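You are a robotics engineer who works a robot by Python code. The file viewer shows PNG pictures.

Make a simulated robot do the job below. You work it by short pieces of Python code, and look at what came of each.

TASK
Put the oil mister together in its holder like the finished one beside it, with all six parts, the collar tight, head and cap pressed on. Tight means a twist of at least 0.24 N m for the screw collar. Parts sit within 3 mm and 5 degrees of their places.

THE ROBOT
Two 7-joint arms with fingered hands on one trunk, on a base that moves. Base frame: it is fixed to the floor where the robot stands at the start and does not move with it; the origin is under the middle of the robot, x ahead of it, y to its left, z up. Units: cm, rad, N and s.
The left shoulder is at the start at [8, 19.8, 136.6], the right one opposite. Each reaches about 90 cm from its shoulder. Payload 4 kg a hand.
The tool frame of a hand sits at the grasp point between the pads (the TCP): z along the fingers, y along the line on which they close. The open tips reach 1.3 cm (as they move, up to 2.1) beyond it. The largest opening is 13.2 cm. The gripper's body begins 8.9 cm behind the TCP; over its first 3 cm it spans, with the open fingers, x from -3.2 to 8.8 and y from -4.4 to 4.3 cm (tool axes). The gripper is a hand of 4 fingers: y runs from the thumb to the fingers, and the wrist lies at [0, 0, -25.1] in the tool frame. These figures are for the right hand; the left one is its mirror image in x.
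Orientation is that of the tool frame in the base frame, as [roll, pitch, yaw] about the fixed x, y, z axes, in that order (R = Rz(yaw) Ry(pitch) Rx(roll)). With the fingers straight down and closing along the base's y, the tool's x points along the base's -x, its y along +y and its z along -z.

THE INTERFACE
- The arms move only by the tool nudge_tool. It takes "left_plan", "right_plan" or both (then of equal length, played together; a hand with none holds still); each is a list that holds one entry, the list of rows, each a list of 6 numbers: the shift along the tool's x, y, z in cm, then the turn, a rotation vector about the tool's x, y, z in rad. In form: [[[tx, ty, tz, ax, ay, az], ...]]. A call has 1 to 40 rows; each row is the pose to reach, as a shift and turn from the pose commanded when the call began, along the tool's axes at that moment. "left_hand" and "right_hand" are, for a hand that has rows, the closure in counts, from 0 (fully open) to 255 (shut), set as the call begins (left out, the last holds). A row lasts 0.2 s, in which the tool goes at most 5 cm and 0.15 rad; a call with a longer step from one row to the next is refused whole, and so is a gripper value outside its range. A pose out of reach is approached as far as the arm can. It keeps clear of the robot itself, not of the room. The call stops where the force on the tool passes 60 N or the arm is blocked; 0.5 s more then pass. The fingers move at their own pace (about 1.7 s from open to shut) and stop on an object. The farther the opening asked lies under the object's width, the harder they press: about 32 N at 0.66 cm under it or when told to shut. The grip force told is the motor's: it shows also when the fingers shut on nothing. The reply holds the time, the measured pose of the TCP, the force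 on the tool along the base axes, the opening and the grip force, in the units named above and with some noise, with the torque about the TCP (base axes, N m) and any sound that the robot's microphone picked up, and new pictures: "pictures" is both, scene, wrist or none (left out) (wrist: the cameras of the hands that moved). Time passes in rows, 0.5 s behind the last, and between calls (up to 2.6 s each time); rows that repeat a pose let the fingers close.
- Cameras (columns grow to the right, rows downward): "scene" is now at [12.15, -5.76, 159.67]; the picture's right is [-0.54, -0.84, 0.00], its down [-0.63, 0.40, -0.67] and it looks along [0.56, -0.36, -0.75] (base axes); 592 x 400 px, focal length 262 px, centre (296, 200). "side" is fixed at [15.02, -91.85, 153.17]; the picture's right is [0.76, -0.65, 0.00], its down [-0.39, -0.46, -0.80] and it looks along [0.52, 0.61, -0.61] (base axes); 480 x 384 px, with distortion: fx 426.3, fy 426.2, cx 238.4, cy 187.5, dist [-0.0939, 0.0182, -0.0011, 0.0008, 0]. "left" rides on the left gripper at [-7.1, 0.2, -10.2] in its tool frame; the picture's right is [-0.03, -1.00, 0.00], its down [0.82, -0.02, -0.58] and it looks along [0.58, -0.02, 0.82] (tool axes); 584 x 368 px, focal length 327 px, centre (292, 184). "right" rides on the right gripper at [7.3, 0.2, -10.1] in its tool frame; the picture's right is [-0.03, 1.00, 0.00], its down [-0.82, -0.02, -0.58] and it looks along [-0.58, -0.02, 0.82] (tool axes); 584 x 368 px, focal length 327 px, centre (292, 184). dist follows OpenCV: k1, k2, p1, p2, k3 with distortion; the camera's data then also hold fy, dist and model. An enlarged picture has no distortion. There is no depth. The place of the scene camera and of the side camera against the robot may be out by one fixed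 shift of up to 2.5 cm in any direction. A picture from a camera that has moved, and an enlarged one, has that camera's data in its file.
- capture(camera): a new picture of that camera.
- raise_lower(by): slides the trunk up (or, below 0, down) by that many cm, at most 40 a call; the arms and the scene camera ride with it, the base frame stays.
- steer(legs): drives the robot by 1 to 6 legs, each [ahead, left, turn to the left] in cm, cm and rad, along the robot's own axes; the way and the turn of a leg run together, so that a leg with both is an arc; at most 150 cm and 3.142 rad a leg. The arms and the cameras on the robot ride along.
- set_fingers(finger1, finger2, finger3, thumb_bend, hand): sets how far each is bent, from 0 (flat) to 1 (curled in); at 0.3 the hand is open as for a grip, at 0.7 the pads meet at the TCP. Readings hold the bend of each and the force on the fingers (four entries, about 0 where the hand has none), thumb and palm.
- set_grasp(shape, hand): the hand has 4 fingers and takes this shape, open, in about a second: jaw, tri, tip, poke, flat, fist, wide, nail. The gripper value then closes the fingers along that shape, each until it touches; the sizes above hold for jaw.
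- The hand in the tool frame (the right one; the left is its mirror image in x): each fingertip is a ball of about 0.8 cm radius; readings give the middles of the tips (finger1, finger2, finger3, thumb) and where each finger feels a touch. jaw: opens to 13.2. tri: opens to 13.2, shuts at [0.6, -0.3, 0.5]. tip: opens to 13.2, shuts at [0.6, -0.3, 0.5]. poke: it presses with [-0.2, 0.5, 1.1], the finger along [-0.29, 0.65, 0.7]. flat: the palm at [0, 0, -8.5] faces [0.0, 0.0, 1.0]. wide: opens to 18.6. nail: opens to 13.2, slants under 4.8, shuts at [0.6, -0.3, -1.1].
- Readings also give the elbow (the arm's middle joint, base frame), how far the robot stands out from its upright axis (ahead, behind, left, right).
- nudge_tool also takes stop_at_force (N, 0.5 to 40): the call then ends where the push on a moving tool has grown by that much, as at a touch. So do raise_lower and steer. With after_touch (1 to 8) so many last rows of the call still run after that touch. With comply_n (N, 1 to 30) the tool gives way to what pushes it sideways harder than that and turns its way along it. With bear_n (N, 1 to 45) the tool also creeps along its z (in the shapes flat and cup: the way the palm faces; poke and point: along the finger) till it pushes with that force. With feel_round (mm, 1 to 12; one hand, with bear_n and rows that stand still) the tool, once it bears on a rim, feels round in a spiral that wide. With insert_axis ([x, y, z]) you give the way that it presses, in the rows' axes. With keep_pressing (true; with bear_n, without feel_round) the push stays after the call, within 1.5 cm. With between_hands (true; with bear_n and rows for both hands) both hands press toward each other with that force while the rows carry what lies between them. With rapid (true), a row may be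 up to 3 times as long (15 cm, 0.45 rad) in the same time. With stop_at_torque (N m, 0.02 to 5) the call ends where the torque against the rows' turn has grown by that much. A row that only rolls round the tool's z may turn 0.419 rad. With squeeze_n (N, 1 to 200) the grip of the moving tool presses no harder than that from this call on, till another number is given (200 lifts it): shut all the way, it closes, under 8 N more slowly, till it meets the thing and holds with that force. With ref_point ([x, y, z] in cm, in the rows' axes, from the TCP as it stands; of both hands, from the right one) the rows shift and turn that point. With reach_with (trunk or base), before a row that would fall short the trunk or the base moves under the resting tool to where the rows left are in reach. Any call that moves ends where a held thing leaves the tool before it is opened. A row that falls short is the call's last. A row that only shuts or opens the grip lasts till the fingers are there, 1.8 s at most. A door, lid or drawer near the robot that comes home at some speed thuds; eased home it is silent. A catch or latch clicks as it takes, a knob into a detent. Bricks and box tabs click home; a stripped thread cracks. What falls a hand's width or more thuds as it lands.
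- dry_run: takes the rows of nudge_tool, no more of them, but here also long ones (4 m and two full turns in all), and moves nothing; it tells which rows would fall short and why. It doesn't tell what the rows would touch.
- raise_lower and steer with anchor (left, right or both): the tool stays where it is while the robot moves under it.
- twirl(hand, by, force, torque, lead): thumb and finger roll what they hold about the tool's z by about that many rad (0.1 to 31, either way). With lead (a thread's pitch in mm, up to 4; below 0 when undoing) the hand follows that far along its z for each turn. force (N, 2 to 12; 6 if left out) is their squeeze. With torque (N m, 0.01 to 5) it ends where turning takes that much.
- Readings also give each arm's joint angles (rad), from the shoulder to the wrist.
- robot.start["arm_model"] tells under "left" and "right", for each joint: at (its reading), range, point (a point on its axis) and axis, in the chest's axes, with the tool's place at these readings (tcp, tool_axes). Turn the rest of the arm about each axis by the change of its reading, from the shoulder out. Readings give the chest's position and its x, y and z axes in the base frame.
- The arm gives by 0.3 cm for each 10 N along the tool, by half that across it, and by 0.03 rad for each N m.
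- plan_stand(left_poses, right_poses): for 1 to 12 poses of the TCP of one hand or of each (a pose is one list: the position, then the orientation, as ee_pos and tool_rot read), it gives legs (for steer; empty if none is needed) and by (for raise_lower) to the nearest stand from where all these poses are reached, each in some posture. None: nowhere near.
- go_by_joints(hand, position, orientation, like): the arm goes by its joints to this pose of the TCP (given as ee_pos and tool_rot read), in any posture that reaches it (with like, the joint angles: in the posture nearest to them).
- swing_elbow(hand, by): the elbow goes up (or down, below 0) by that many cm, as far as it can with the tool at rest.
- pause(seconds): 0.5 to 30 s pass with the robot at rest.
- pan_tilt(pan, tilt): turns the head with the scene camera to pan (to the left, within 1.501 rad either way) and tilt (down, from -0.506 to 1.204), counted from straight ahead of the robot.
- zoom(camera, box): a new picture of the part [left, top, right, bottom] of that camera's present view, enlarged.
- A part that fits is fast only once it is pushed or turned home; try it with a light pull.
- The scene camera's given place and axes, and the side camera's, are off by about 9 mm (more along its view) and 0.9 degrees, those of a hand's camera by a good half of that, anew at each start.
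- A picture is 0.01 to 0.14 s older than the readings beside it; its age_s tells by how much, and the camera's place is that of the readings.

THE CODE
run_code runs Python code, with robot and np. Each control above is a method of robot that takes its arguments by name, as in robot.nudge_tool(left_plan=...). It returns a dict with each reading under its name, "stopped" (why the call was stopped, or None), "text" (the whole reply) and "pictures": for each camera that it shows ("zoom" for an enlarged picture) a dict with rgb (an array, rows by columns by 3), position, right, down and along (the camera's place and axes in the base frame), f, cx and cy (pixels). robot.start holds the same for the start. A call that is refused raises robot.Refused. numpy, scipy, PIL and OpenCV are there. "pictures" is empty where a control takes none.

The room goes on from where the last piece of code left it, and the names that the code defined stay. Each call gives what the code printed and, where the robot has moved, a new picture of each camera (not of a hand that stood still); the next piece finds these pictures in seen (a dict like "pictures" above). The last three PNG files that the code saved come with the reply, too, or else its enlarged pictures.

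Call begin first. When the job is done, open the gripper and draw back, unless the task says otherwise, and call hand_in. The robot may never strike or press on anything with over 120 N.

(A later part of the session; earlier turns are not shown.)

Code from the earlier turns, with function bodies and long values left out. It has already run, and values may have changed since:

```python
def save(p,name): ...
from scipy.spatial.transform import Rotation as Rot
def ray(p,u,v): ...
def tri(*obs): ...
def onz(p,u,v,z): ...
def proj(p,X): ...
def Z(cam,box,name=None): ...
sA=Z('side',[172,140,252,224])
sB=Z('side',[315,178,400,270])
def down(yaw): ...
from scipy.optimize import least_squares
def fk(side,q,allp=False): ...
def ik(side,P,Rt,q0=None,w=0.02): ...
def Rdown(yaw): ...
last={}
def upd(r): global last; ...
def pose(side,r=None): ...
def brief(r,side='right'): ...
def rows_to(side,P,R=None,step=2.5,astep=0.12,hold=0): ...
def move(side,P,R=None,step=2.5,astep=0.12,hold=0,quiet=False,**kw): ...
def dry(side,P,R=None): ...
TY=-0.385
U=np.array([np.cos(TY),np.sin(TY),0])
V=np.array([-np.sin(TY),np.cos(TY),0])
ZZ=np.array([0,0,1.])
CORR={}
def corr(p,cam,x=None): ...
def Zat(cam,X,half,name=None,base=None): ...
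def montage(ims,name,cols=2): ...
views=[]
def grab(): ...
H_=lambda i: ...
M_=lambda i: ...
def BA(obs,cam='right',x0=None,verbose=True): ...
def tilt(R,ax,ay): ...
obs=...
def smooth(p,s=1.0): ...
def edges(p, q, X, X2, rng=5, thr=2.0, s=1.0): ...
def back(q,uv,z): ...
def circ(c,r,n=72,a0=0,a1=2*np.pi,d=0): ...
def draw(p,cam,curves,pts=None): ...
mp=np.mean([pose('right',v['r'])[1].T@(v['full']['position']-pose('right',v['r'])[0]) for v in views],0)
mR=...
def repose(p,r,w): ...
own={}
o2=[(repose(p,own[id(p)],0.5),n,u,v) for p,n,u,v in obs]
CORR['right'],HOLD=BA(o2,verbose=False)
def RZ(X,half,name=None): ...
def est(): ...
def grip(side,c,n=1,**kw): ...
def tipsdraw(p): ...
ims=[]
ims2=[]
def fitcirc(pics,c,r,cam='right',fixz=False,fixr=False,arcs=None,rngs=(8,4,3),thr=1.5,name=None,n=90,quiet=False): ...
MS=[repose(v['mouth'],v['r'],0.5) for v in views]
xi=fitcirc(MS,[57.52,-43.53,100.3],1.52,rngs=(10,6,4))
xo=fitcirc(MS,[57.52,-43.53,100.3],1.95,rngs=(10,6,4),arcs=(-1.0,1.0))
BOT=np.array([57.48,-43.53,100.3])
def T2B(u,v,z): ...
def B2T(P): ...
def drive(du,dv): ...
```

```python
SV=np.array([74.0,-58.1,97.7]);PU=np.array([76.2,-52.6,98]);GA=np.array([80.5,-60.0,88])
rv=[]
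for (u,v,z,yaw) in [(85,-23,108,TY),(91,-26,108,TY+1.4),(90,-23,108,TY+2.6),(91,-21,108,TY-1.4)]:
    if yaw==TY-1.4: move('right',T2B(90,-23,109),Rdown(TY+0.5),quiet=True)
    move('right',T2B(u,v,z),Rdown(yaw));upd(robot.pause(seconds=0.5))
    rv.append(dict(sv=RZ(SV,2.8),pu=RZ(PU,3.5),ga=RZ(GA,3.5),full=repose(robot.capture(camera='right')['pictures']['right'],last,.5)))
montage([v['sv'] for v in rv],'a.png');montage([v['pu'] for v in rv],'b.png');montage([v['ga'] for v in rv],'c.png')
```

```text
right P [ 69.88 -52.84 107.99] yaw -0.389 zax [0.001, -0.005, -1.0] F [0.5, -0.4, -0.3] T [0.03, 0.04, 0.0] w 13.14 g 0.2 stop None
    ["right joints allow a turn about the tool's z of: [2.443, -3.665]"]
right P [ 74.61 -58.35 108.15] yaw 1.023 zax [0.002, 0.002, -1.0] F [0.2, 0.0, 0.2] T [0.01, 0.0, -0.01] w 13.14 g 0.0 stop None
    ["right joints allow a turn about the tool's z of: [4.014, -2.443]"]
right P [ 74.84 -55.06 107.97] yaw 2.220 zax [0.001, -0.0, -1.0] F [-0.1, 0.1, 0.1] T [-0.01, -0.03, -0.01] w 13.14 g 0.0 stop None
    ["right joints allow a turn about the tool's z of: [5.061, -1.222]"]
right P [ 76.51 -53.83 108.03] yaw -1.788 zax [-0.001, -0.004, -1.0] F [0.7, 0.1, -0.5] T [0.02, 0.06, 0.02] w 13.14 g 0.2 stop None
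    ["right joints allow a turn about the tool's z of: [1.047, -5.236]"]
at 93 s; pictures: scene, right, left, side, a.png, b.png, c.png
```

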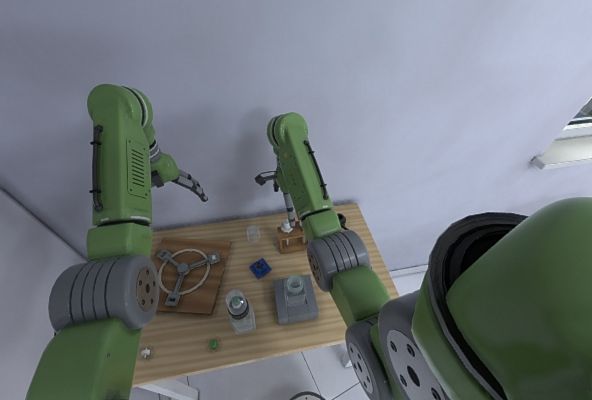

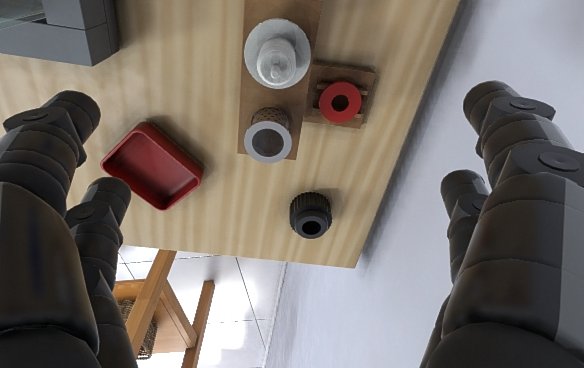

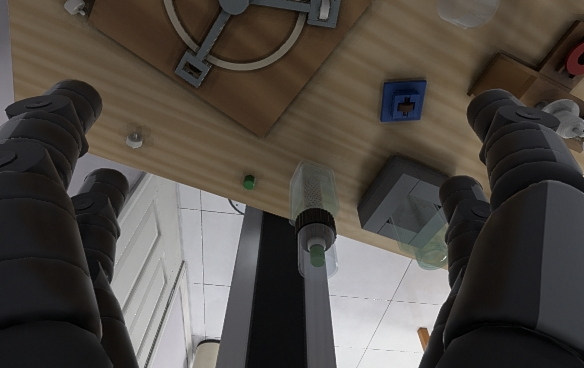

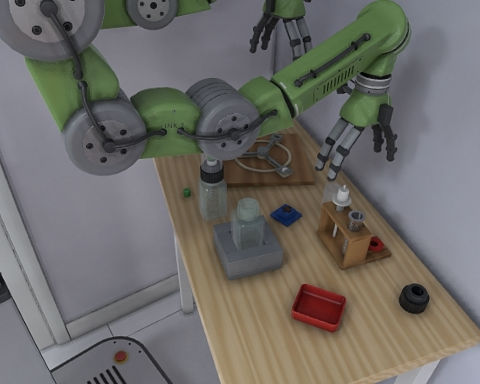

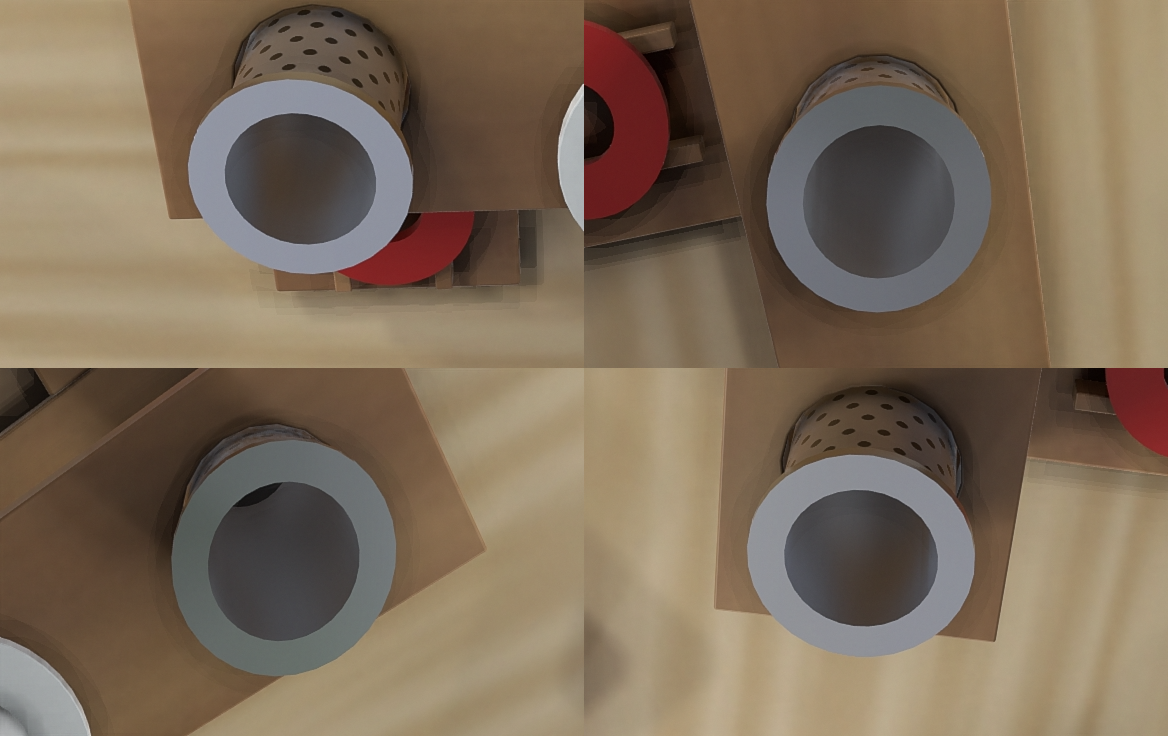

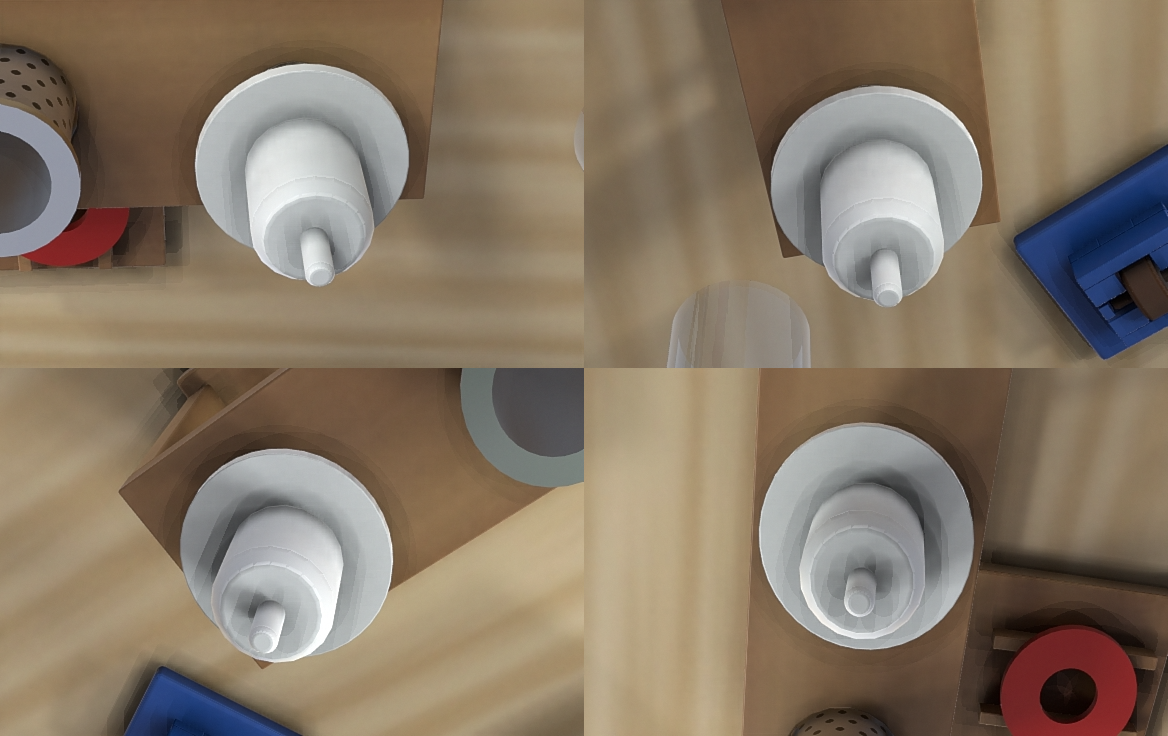

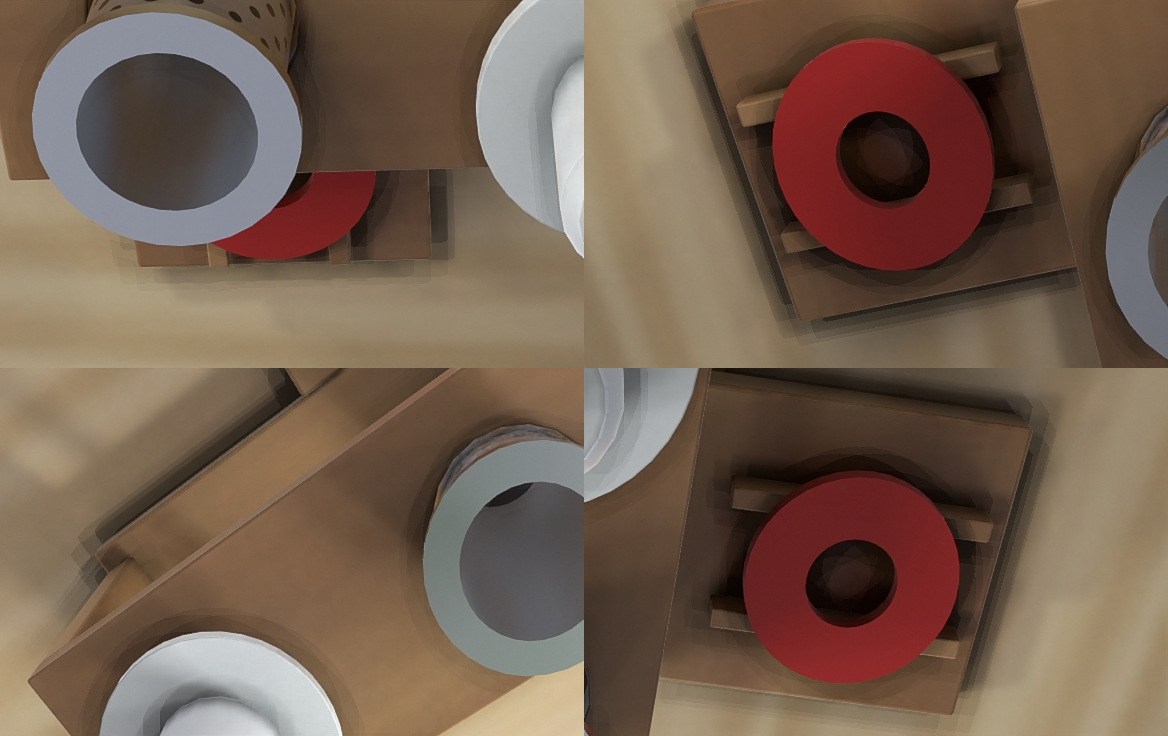

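```python
C=lambda p:corr(p,p.get('cam','right'))
c,e=tri((C(rv[0]['sv']),301,178),(C(rv[1]['sv']),295,200),(C(rv[2]['sv']),284,192),(C(rv[3]['sv']),277,189));print(c,e)
svo=fitcirc([v['sv'] for v in rv],c,1.7);svi=fitcirc([v['sv'] for v in rv],c,1.15)
c,e=tri((C(rv[0]['pu']),302,162),(C(rv[1]['pu']),293,191),(C(rv[2]['pu']),287,189),(C(rv[3]['pu']),283,169));print(c,e)
puf=fitcirc([v['pu'] for v in rv],c,2.03,arcs=(1.0,2*np.pi-1.0),name='a.png')
pst,e=tri((C(rv[0]['pu']),320,274),(C(rv[1]['pu']),304,296),(C(rv[2]['pu']),263,273),(C(rv[3]['pu']),275,236));print('stem top',pst,e)
pht,e=tri((C(rv[0]['pu']),314,238),(C(rv[1]['pu']),301,258),(C(rv[2]['pu']),271,243),(C(rv[3]['pu']),277,213));print('housing top',pht,e)
c,e=tri((C(rv[1]['ga']),299,156),(C(rv[3]['ga']),267,213));print(c,e)
gao=fitcirc([rv[1]['ga'],rv[3]['ga']],c,2.05,arcs=(-1.5,1.5),name='b.png');gai=fitcirc([rv[1]['ga'],rv[3]['ga']],c,0.85,arcs=(1.6,2*np.pi-1.6))
print('rack top corners',tri((C(rv[0]['sv']),170,219),(C(rv[2]['sv']),486,181),(C(rv[3]['sv']),411,273)),tri((C(rv[0]['pu']),424,198),(C(rv[1]['pu']),200,258),(C(rv[2]['pu']),264,301)))
print('gasket plate corners',tri((C(rv[1]['ga']),110,13),(C(rv[3]['ga']),368,346)),tri((C(rv[1]['ga']),216,320),(C(rv[3]['ga']),447,61)))
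print('rail ends',tri((C(rv[1]['ga']),156,108),(C(rv[3]['ga']),373,282)),tri((C(rv[1]['ga']),198,240),(C(rv[3]['ga']),407,165)))
for n,x_ in dict(sv=svo,pu=puf,ga=gao).items(): print(n,B2T(x_[:3]))
```

```text
[ 73.88 -57.92  97.86] [0.05, 0.06, 0.06, 0.07]
circle [73.859, -57.881, 97.909, 1.695] n 208 med res 0.007
circle [73.856, -57.881, 97.913, 1.141] n 185 med res 0.006
[ 76.11 -52.32  97.56] [0.1, 0.11, 0.03, 0.04]
circle [76.116, -52.375, 97.614, 2.041] n 279 med res 0.016
stem top [ 76.09 -52.39 101.36] [0.09, 0.09, 0.08, 0.08]
housing top [ 76.1  -52.38 100.18] [0.06, 0.06, 0.07, 0.07]
[ 79.93 -60.37  88.04] [0.01, 0.01]
circle [79.91, -60.325, 88.291, 2.041] n 180 med res 0.005
circle [79.91, -60.327, 88.266, 0.86] n 180 med res 0.007
rack top corners (array([ 73.62, -59.64,  98.95]), [0.4, 1.65, 1.95]) (array([ 76.79, -51.37,  99.26]), [1.0, 1.91, 1.3])
gasket plate corners (array([ 81.55, -64.14,  87.03]), [0.02, 0.02]) (array([ 83.74, -58.68,  86.97]), [0.02, 0.02])
rail ends (array([ 81.76, -62.46,  87.62]), [0.01, 0.01]) (array([ 82.68, -60.19,  87.73]), [0.01, 0.01])
sv [ 90.19 -25.91  97.91]
pu [ 90.21 -19.96  97.61]
ga [ 96.72 -25.9   88.29]
at 93 s; pictures: a.png, b.png
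```

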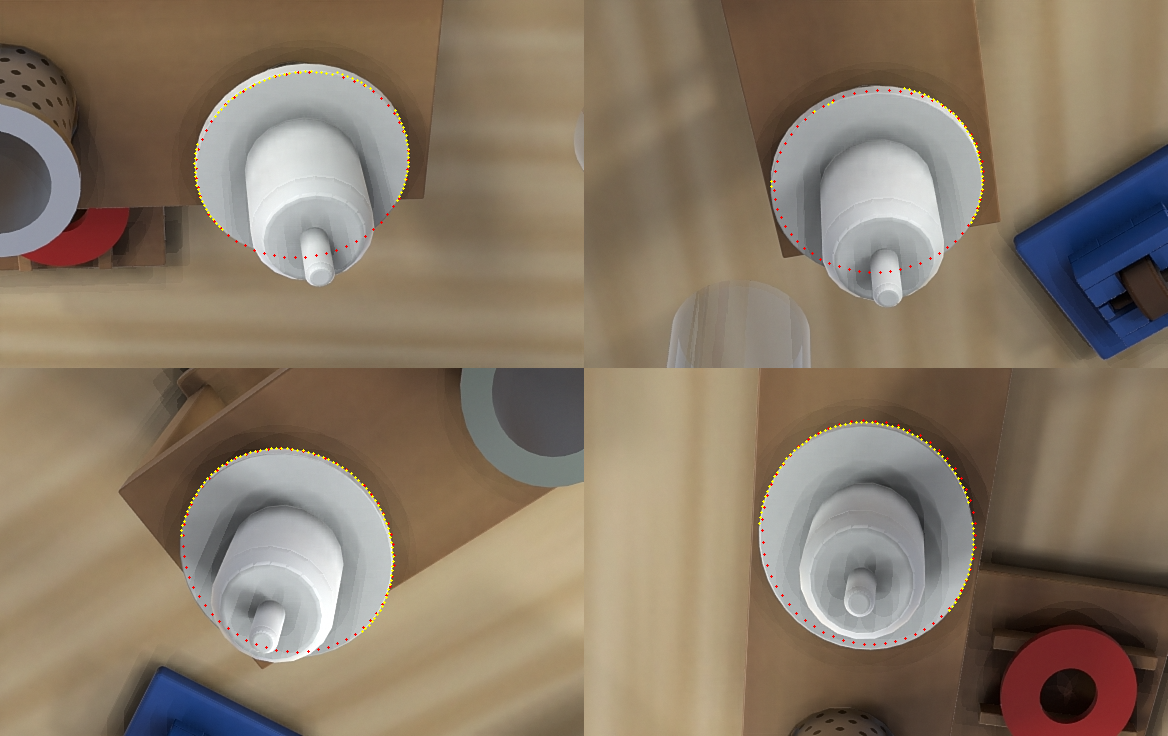

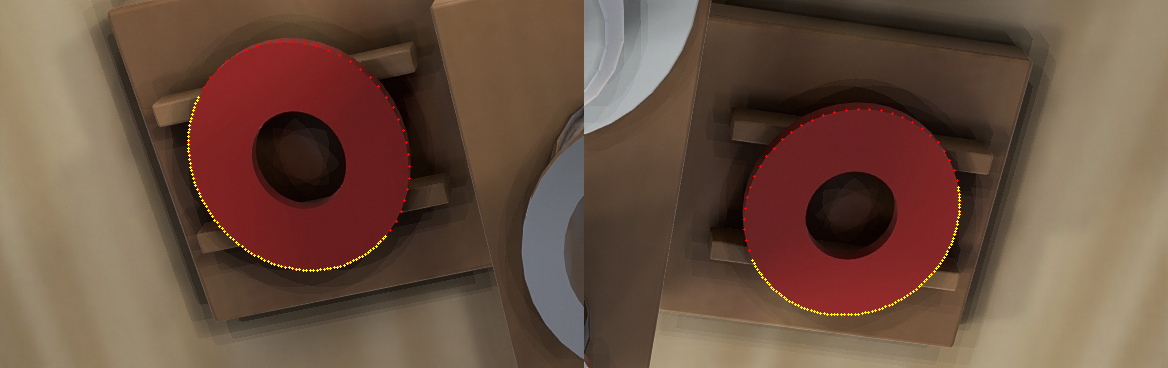

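```python
def rows_from(P0,R0,P,R,step,astep,hold):
    d=R0.T@(np.array(P,float)-P0);a=Rot.from_matrix(R0.T@R).as_rotvec()
    n=int(max(1,np.ceil(max(np.linalg.norm(d)/step,np.linalg.norm(a)/astep))))
    n=min(n,40-hold)
    rows=[list(map(float,np.r_[d,a]*(i+1)/n)) for i in range(n)]
    return rows+[rows[-1]]*hold
def mv(P,R,step=2.0,astep=0.12,hold=0,quiet=False,**kw):
    P0,R0=est()
    r=upd(robot.nudge_tool(right_plan=[rows_from(P0,R0,P,R,step,astep,hold)],**kw))
    if not quiet:
        P1,R1=est();ex=[l for l in r['text'].split('\n') if not (l.startswith(('left_','right_','time','trunk travel','robot x','stands out','chest ','head pan','right joints allow')))]
        print('at',P1,'err',P1-P,'rerr',np.round(Rot.from_matrix(R1@R.T).as_rotvec(),3).tolist(),'F',r['right_force'],'T',r['right_wrist_torque'],'w',r['right_width'],'g',r['right_grip_force'],r['stopped'],ex or '')
    return r
def rel(d,n=1,hold=0,quiet=False,**kw):
    # shift by d (base axes) from the commanded pose
    P0,R0=est();t=R0.T@np.array(d,float)
    rows=[list(map(float,np.r_[t*(i+1)/n,0,0,0])) for i in range(n)];rows+=[rows[-1]]*hold
    r=upd(robot.nudge_tool(right_plan=[rows],**kw))
    if not quiet:
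        P1,R1=est();ex=[l for l in r['text'].split('\n') if not (l.startswith(('left_','right_','time','trunk travel','robot x','stands out','chest ','head pan','right joints allow')))]
        print('at',P1,'zax',np.round(R1[:2,2],3).tolist(),'F',r['right_force'],'T',r['right_wrist_torque'],'w',r['right_width'],'g',r['right_grip_force'],'ff',r['right_finger forces'],r['stopped'],ex or '')
    return r
SV=svo[:3].copy();RS=Rdown(TY+np.pi/2)
mv(SV+[0,0,9],Rdown(TY),right_hand=175)
mv(SV+[0,0,6],RS)
mv(SV+[0,0,2.5],RS,step=1)
mv(SV+[0,0,2.5],RS,step=1)
print(last['right_fingertips'])
p=RZ(SV,4);montage([draw(p,'right',[circ(SV,1.7)]),Z('side',[315,160,405,260])],'a.png')
```

```text
at [ 74.03 -57.87 106.9 ] err [ 0.17  0.01 -0.01] rerr [0.005, -0.003, -0.001] F [0.4, 0.2, 1.2] T [0.0, 0.01, 0.04] w 4.08 g 0.1 None 
at [ 73.82 -57.87 103.78] err [-0.04  0.02 -0.12] rerr [-0.001, 0.002, -0.007] F [0.0, 0.3, -0.2] T [-0.02, -0.02, 0.03] w 4.08 g 0.0 None 
at [ 73.9  -57.84 100.29] err [ 0.04  0.04 -0.11] rerr [-0.002, -0.001, 0.003] F [-0.8, 0.1, -0.2] T [-0.01, -0.01, 0.02] w 4.08 g 0.2 None 
at [ 73.87 -57.93 100.34] err [ 0.01 -0.05 -0.07] rerr [-0.002, -0.001, 0.003] F [0.0, 0.0, 0.9] T [0.0, -0.01, 0.05] w 4.08 g 0.0 None 
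[[1.79, 2.95, 0.52], [-1.81, 2.91, 0.62], [-1.81, -2.92, 0.52], [1.89, -2.84, 0.48]]
at 102 s; pictures: scene, right, side, a.png
```

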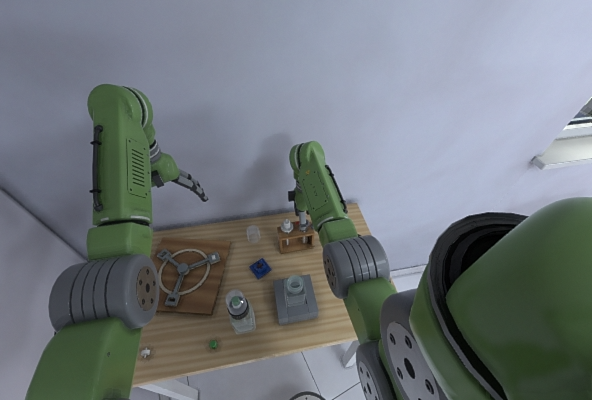

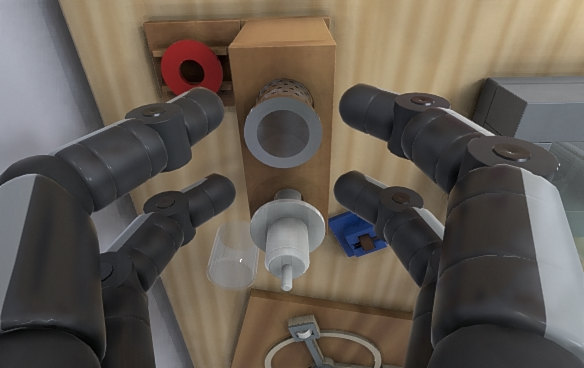

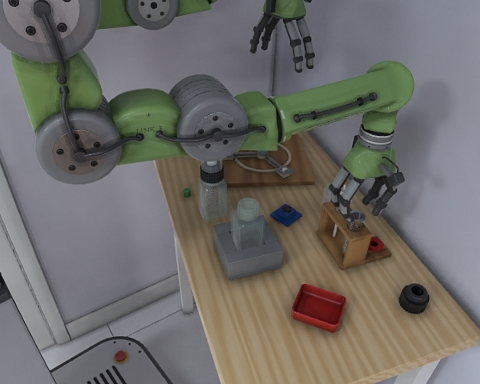

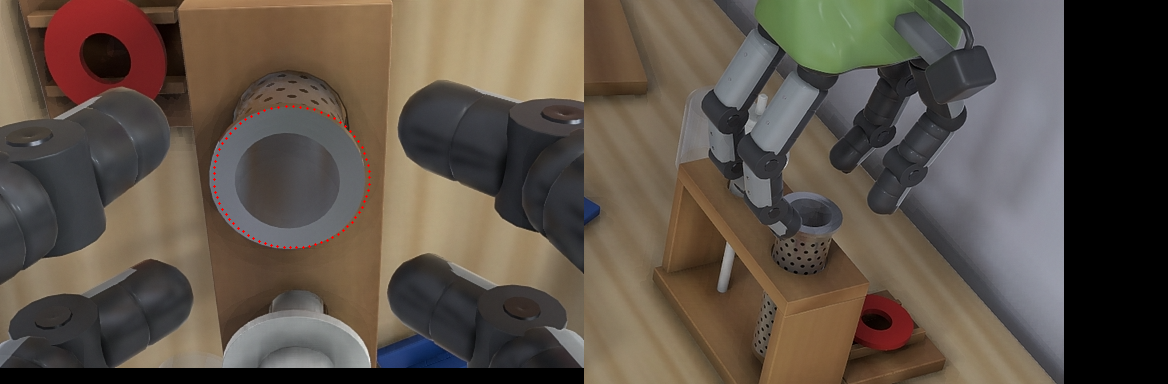

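```python
def TZ(Xt,half,name=None):
    # zoom of the right camera, expressed in the tool frame
    P,R=est();p=Zat('right',P+R@np.array(Xt,float),half,name)
    p['position']=mp.copy();p['right'],p['down'],p['along']=mR.T.copy()
    return p
p=TZ([0,0,2.45],3);xt=fitcirc([p],[0,0,2.45],1.695,fixr=True);xt=fitcirc([p],xt[:3],1.141,fixr=True)
P,R=est();print('world',P+R@xt[:3])
t=np.r_[xt[0],xt[1],2.45-0.55]
r=upd(robot.nudge_tool(right_plan=[[list(map(float,np.r_[t*k,0,0,0])) for k in (0.33,0.66,1,1)]],stop_at_force=4));brief(r)
p=TZ([0,0,0.55],3,'a.png');xt=fitcirc([p],[0,0,0.55],1.695,fixr=True);xt=fitcirc([p],xt[:3],1.141,fixr=True)
```

```text
circle [-0.017, -0.064, 2.321, 1.695] n 86 med res 0.004
circle [-0.011, -0.064, 2.308, 1.141] n 90 med res 0.000
world [ 73.93 -57.95  98.03]
right P [ 73.97 -58.    98.36] yaw 1.189 zax [0.002, -0.003, -1.0] F [-0.1, -0.1, -0.3] T [0.0, -0.04, -0.02] w 4.08 g 0.0 stop None
    ["right joints allow a turn about the tool's z of: [3.84, -2.443]"]
circle [-0.056, -0.044, 0.47, 1.695] n 87 med res 0.004
circle [-0.049, -0.044, 0.458, 1.141] n 90 med res 0.000
at 103 s; pictures: scene, right, side, a.png
```

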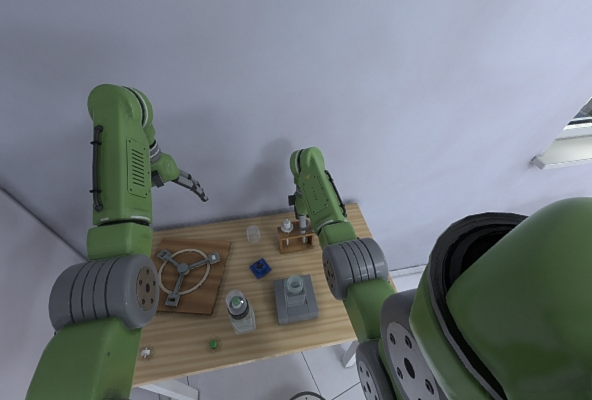

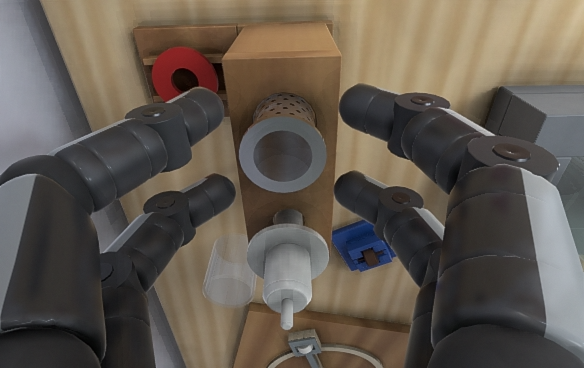

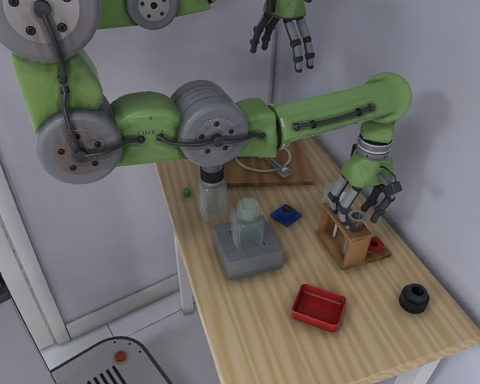

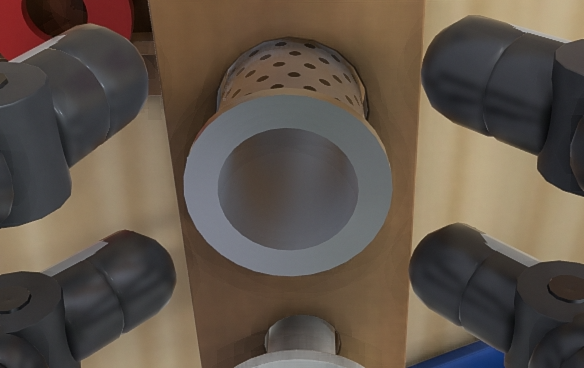

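```python
r=grip('right',255,n=6,squeeze_n=6)
r=upd(robot.pause(seconds=1));print(r['text'])
p=TZ([0,0,0.55],3,'a.png');xt=fitcirc([p],[0,0,0.5],1.141,fixr=True)
```

```text
right P [ 73.97 -58.    98.35] yaw 1.189 zax [0.003, -0.003, -1.0] F [-0.2, -0.2, 0.0] T [-0.02, -0.03, -0.01] w 1.23 g 5.9 stop None
    ["right joints allow a turn about the tool's z of: [3.84, -2.443]"]
   tips [[1.72, 1.3, 0.31], [-1.75, 1.4, 0.46], [-1.77, -1.3, 0.41], [1.9, -1.03, 0.46]] ff [5.5, 5.9, 5.4, 0.0, 5.0, 0.0]
time: 106.9
left_ee_pos: [83.51, -24.45, 118.95]
left_tool_rot: [3.139, -0.002, 3.137]
left_force: [-0.4, -0.4, 0.5]
left_mean force: [-0.26, -0.06, -0.22]
left_wrist_torque: [0.0, -0.03, 0.03]
left_width: 13.2
left_grip_force: 0.0
left_shape: jaw
left_bend: [0.3, 0.3, 0.3, 0.3]
left_finger forces: [0.0, 0.0, 0.1, 0.1, 0.0, 0.0]
left_fingertips: [[-1.72, 7.35, 0.57], [1.78, 7.42, 0.49], [1.83, -7.45, 0.49], [-1.79, -7.48, 0.51]]
left_joint angles: [-0.372, 0.927, 0.436, 0.693, 1.862, 2.841, -2.477]
left_elbow: [56.58, -13.6, 133.34]
right_ee_pos: [73.96, -58.0, 98.36]
right_tool_rot: [-3.138, -0.002, -1.953]
right_force: [0.4, 1.2, 0.4]
right_mean force: [-0.06, -0.28, 0.04]
right_wrist_torque: [-0.02, -0.01, 0.02]
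right_width: 1.23
right_grip_force: 5.9
right_shape: jaw
right_bend: [0.67, 0.67, 0.67, 0.67]
right_finger forces: [5.6, 6.1, 5.5, 0.0, 4.9, 0.1]
right_fingertips: [[1.72, 1.3, 0.31], [-1.75, 1.4, 0.46], [-1.77, -1.3, 0.41], [1.9, -1.03, 0.46]]
right_touch: [[1.35, 0.91, 0.43], [-1.39, 1.01, 0.47], [-1.49, -0.93, 0.38], [1.28, -0.72, 0.35]]
right_joint angles: [0.328, 0.031, 1.227, 0.396, 2.464, 2.025, -0.628]
right_elbow: [44.06, -47.42, 124.44]
trunk travel left (down, up): [-84.2, -0.3]
robot x, y, heading: [19.64, -22.18, -0.004]
stands out: [73.1, 27.5, 28.4, 44.6]
chest position: [20.36, -22.22, 143.26]
chest axes: [[1.0, -0.0076, -0.0032], [0.0076, 1.0, 0.0012], [0.0032, -0.0012, 1.0]]
head pan, tilt: [-0.569, 0.84]
circle [-0.034, -0.017, 0.356, 1.141] n 89 med res 0.000
at 107 s; pictures: scene, right, side, a.png
```

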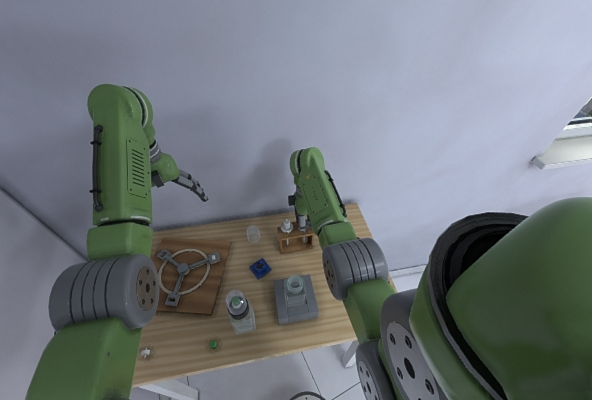

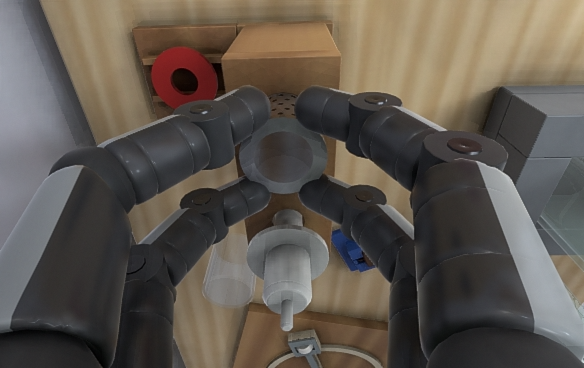

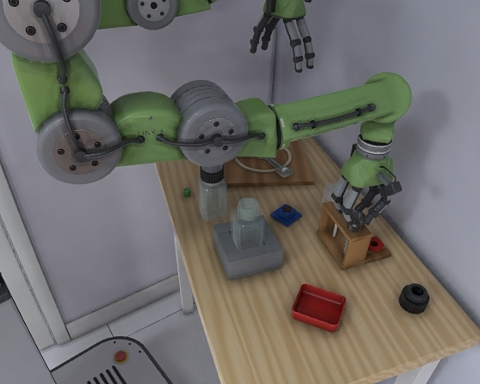

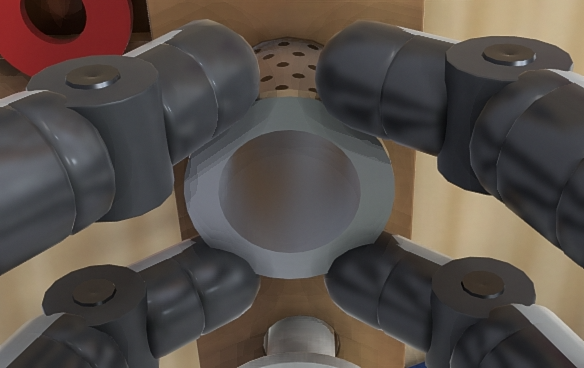

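```python
P0,_=est()
r=mv(np.r_[SV[:2]+[0.04,-0.04],101.5],RS,step=0.6,stop_at_force=4)
p=TZ([0,0,0.55],3);xt=fitcirc([p],[0,0,0.4],1.141,fixr=True)
if r['stopped'] is None:
    r=mv(np.r_[SV[:2]+[0.04,-0.04],105],RS,step=0.8,stop_at_force=4)
if r['stopped'] is None:
    r=mv(np.r_[SV[:2]+[0.04,-0.04],109],RS,step=0.8,stop_at_force=4)
p=TZ([0,0,0.55],3);xt=fitcirc([p],[0,0,0.4],1.141,fixr=True)
montage([p,Z('side',[305,140,405,260])],'a.png')
```

```text
at [ 73.79 -57.91 101.6 ] err [-0.11  0.01  0.1 ] rerr [-0.002, -0.002, 0.003] F [0.6, -0.2, -0.1] T [0.0, -0.01, -0.01] w 1.23 g 5.8 None 
circle [-0.038, -0.014, 0.36, 1.141] n 86 med res 0.001
at [ 73.91 -57.93 104.94] err [ 0.01 -0.01 -0.06] rerr [0.0, 0.005, -0.002] F [-0.2, 0.2, -0.1] T [-0.02, -0.01, -0.01] w 1.22 g 5.6 None 
at [ 74.02 -57.98 109.08] err [ 0.12 -0.06  0.08] rerr [-0.001, 0.002, -0.002] F [0.5, 0.1, 0.0] T [0.05, 0.0, -0.02] w 1.23 g 6.2 None 
circle [-0.035, -0.009, 0.365, 1.141] n 66 med res 0.007
at 113 s; pictures: scene, right, side, a.png
```

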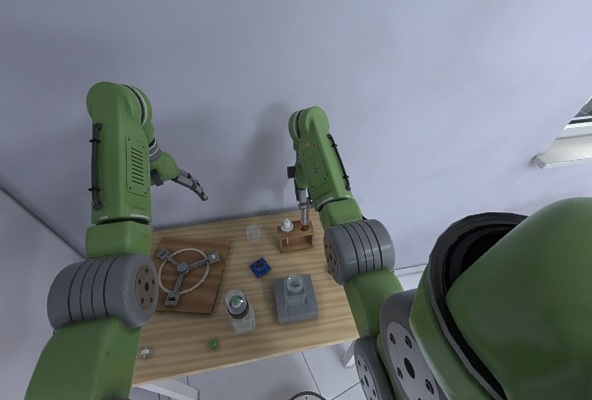

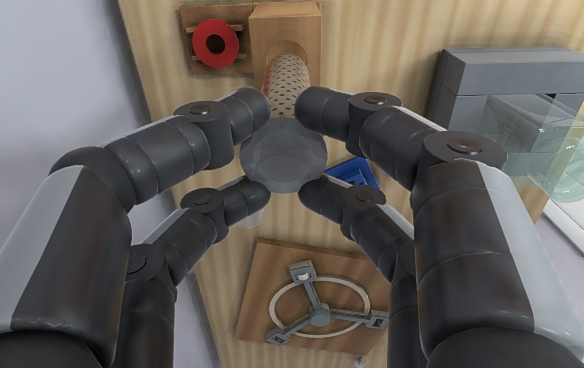

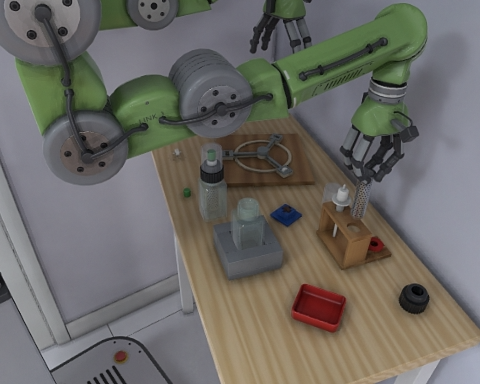

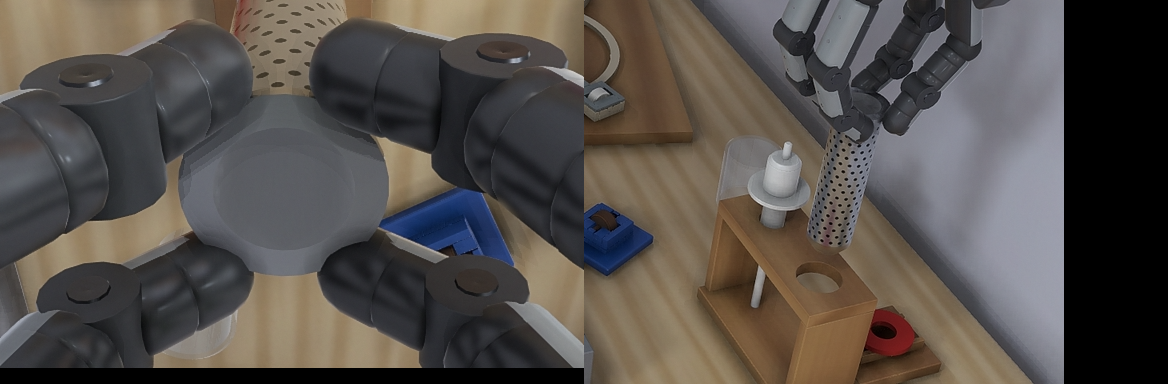

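```python
r=mv(np.r_[SV[:2],113.3],RS,step=1.2)
r=drive(-21,0)
p=TZ([0,0,0.55],3);xt=fitcirc([p],[0,0,0.4],1.141,fixr=True)
P,R=est();print(B2T(P),B2T(BOT))
s1=Z('side',[205,190,295,280],'a.png');s2=Z('side',[315,178,400,270],'b.png')
```

```text
at [ 73.66 -57.93 113.27] err [-0.2  -0.04 -0.03] rerr [0.006, -0.002, -0.0] F [0.2, -0.5, -0.7] T [-0.03, 0.04, 0.07] w 1.11 g 6.1 None 
right P [ 54.28 -49.82 113.06] yaw 1.189 zax [0.003, 0.004, -1.0] F [0.3, 0.2, -0.1] T [-0.04, 0.02, 0.01] w 1.04 g 6.3 stop None
[0.51, -14.28, -0.003] [  5.84 -13.04   0.  ] [0.77, -14.15, 142.72]
circle [0.015, -0.01, 0.314, 1.141] n 73 med res 0.004
[ 69.03 -25.72 113.08] [ 69.62 -18.76 100.3 ]
at 116 s; pictures: scene, right, left, side, a.png, b.png
```

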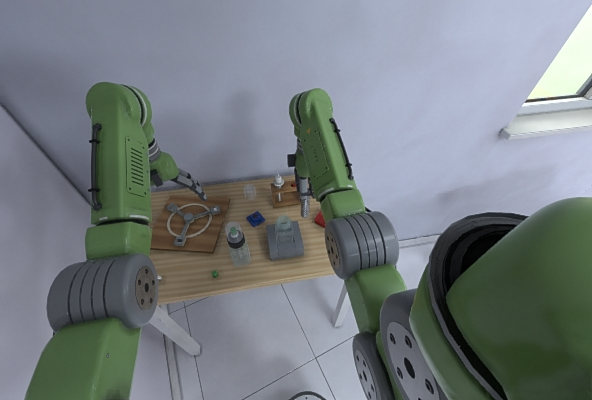

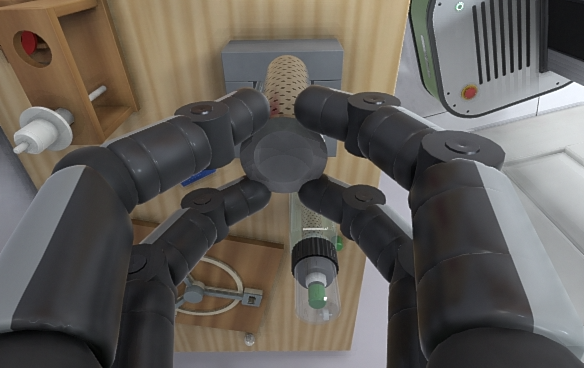

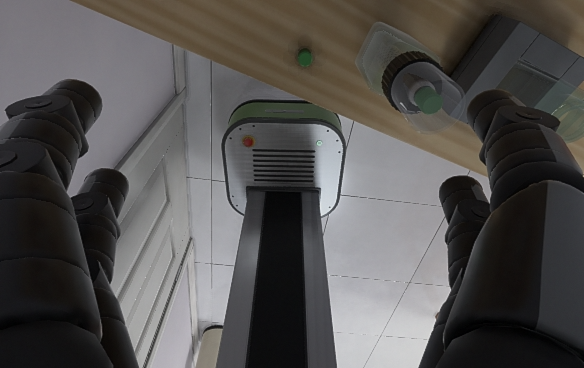

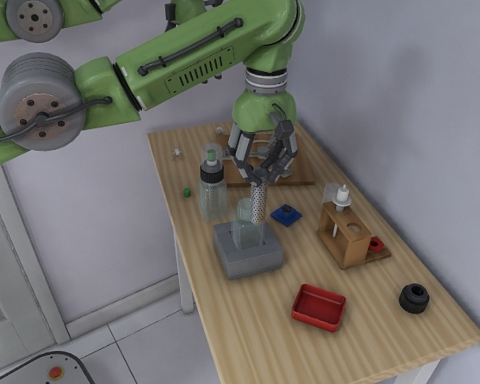

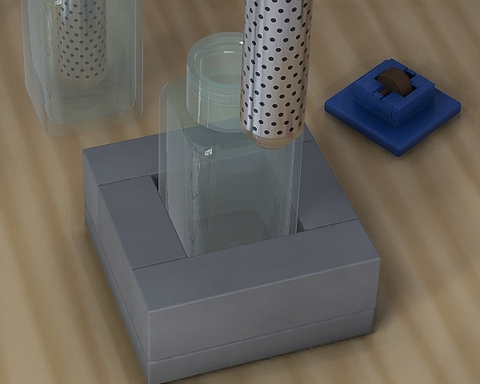

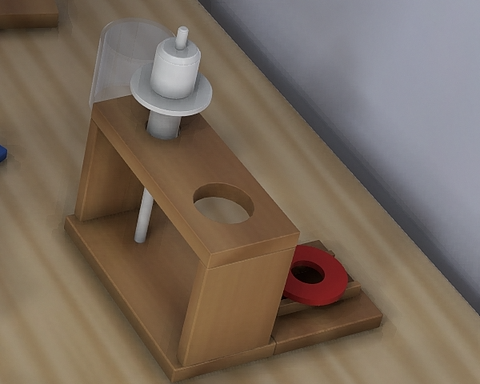

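```python
def calib(cam,pts,sp=1.5,sr=0.02):
    def f(x):
        res=[]
        for p,u,v,X in pts:
            q=corr(p,cam,x);res+=list((proj(q,X)-[u,v])*((np.array(X)-q['position'])@q['along'])/q['f']/0.05)
        return np.r_[res,x[:3]/sp,x[3:]/sr]
    s=least_squares(f,np.zeros(6),loss='soft_l1');print(cam,np.round(s.x,4).tolist(),(s.fun[:-6]*0.05).reshape(-1,2).round(2).tolist());return s.x
spts=[(s1,82,150,HOLD['FL']),(s1,148,310,HOLD['FR']),(s1,379,258,HOLD['BR']),(s2,182,30,pst),(s2,312,273,[79.91,-60.325,88.25]),(s2,381,317,[81.55,-64.14,87.0]),(sB,235,157,SV),(sA,405,290,[57.48,-43.53,100.4])]
CORR['side']=calib('side',spts)
r=mv(BOT+[0,0,13],RS,step=1.2)
P,R=est()
def SZ(X,half,name=None): return Zat('side',X,half,name)
s=SZ(BOT+[0,0,6],9)
cs=[circ(BOT,1.49),circ(BOT+[0,0,.1],2.1)]+[circ(P+R@np.array([0,0,z]),1.38,36) for z in (3,6,10)]
p=RZ(BOT+[0,0,1],3.5)
montage([draw(s,'side',cs),s,draw(p,'right',cs),p],'a.png')
```

```text
side [-1.7508, 1.0757, 0.0351, 0.0143, 0.0104, -0.0122] [[-0.01, -0.01], [-0.01, -0.04], [0.06, 0.0], [0.08, 0.01], [-0.16, 0.02], [0.17, -0.03], [-0.06, -0.0], [-0.02, 0.11]]
at [ 57.73 -43.38 113.46] err [0.25 0.15 0.16] rerr [0.006, -0.001, 0.002] F [-0.2, 0.3, -1.1] T [0.0, 0.02, -0.03] w 1.07 g 5.9 None
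at 119 s; pictures: scene, right, side, a.png
```

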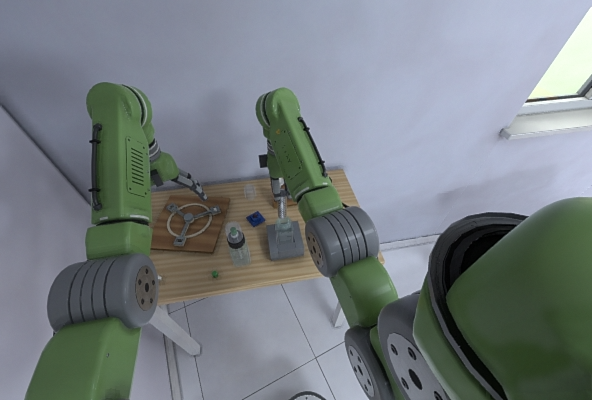

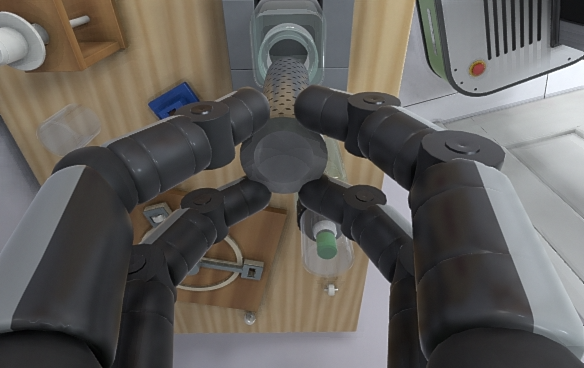

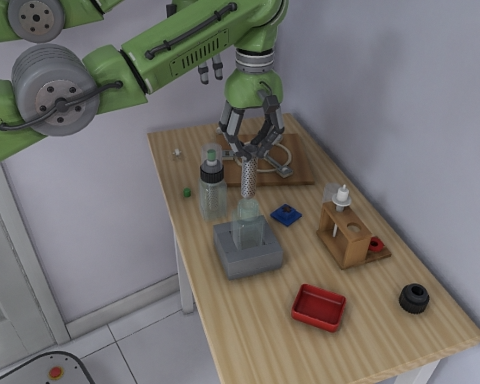

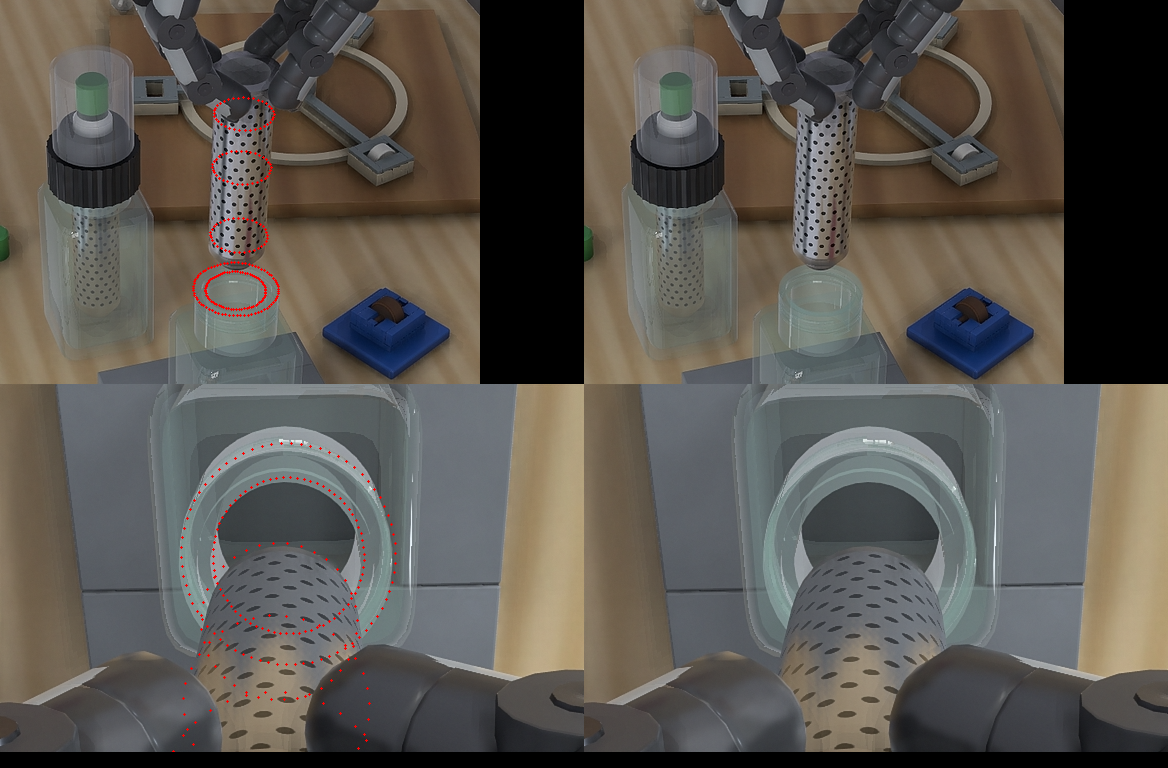

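```python
r=mv(BOT+[0,0,11.9],RS,step=0.6)
P,R=est();print('tip',P+R@np.array([0,0,11.2])-BOT)
r=mv(BOT+[0,0,9.5],RS,step=0.3,stop_at_force=2.5)
P,R=est()
s=SZ(BOT+[0,0,2],5);p=RZ(BOT+[0,0,1],3.5)
xt=fitcirc([TZ([0,0,0.55],3)],[0,0,0.35],1.141,fixr=True)
montage([s,p],'a.png')
```

```text
at [ 57.39 -43.64 112.17] err [-0.09 -0.11 -0.03] rerr [0.001, 0.005, 0.002] F [-0.4, -1.1, -0.5] T [0.0, 0.0, -0.02] w 1.07 g 5.8 None 
tip [-0.15 -0.1   0.67]
at [ 57.49 -43.58 109.87] err [ 0.01 -0.05  0.07] rerr [-0.005, -0.002, 0.002] F [0.0, 0.5, -0.8] T [0.02, 0.0, -0.02] w 1.14 g 6.2 None 
circle [0.0, 0.024, 0.301, 1.141] n 72 med res 0.005
at 122 s; pictures: scene, right, side, a.png
```

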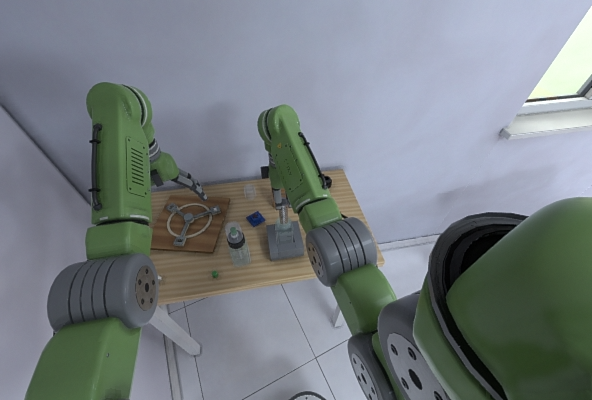

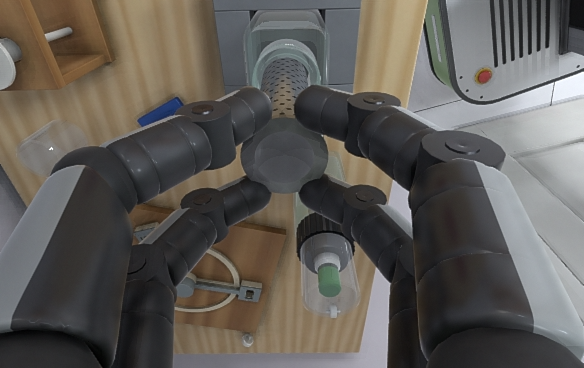

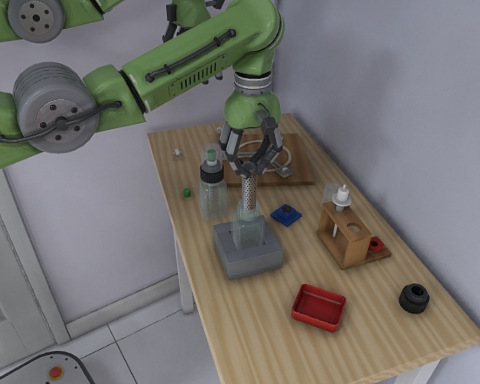

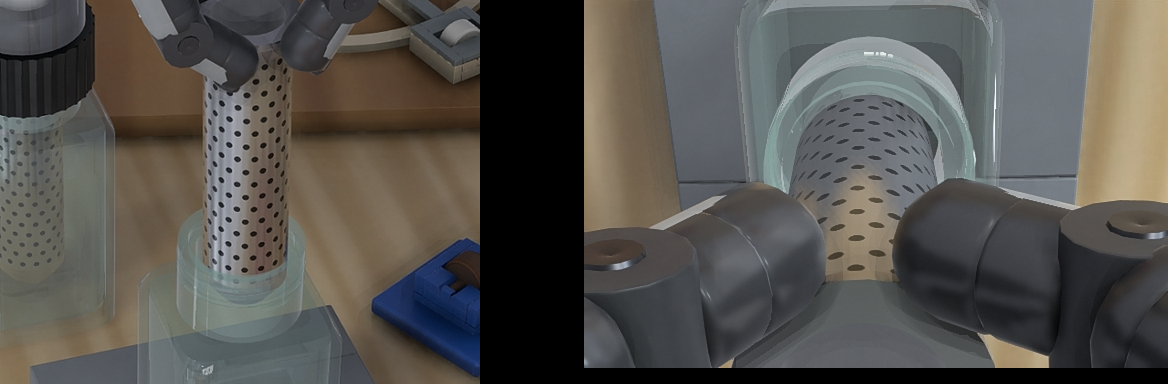

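```python
r=mv(BOT+[0,0,5.5],RS,step=0.5,stop_at_force=2.5)
if r['stopped'] is None: r=mv(BOT+[0,0,2.2],RS,step=0.5,stop_at_force=2.5)
if r['stopped'] is None: r=rel([0,0,-1.3],n=13,stop_at_force=2.0)
print(last['right_fingertips'],last.get('right_touch'))
s=SZ(BOT+[0,0,0],4);p=TZ([0,0,0.55],3)
xt=fitcirc([p],[0,0,0.3],1.141,fixr=True)
montage([s,p],'a.png')
```

```text
at [ 57.51 -43.54 105.74] err [ 0.03 -0.01 -0.06] rerr [-0.004, -0.0, -0.007] F [0.2, 0.3, -0.2] T [-0.02, 0.01, 0.01] w 1.2 g 6.0 None 
at [ 57.37 -43.53 102.47] err [-0.11 -0.   -0.03] rerr [0.002, -0.0, -0.001] F [0.3, -0.1, -0.8] T [-0.04, -0.01, -0.02] w 0.97 g 6.0 None 
at [ 57.43 -43.48 101.99] zax [0.003, 0.004] F [1.2, -0.7, 0.5] T [0.01, -0.01, -0.05] w 0.96 g 6.3 ff [7.6, 8.0, 7.9, 0.0, 4.8, 0.1] stopped in row 9 (right hand): the force on the tool changed by as much as was asked; the commanded pose now lies on the row's line, as far along as the tool got ["stopped in row 9 (right hand): the force on the tool changed by as much as was asked; the commanded pose now lies on the row's line, as far along as the tool got"]
[[1.77, 1.22, 0.51], [-1.77, 1.44, 0.5], [-1.82, -1.24, 0.44], [1.8, -1.09, 0.51]] [[1.31, 0.91, 0.48], [-1.43, 1.14, 0.45], [-1.51, -0.94, 0.57], [1.44, -0.76, 0.48]]
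circle [-0.03, 0.033, 0.339, 1.141] n 78 med res 0.005
at 128 s; pictures: scene, right, side, a.png
```

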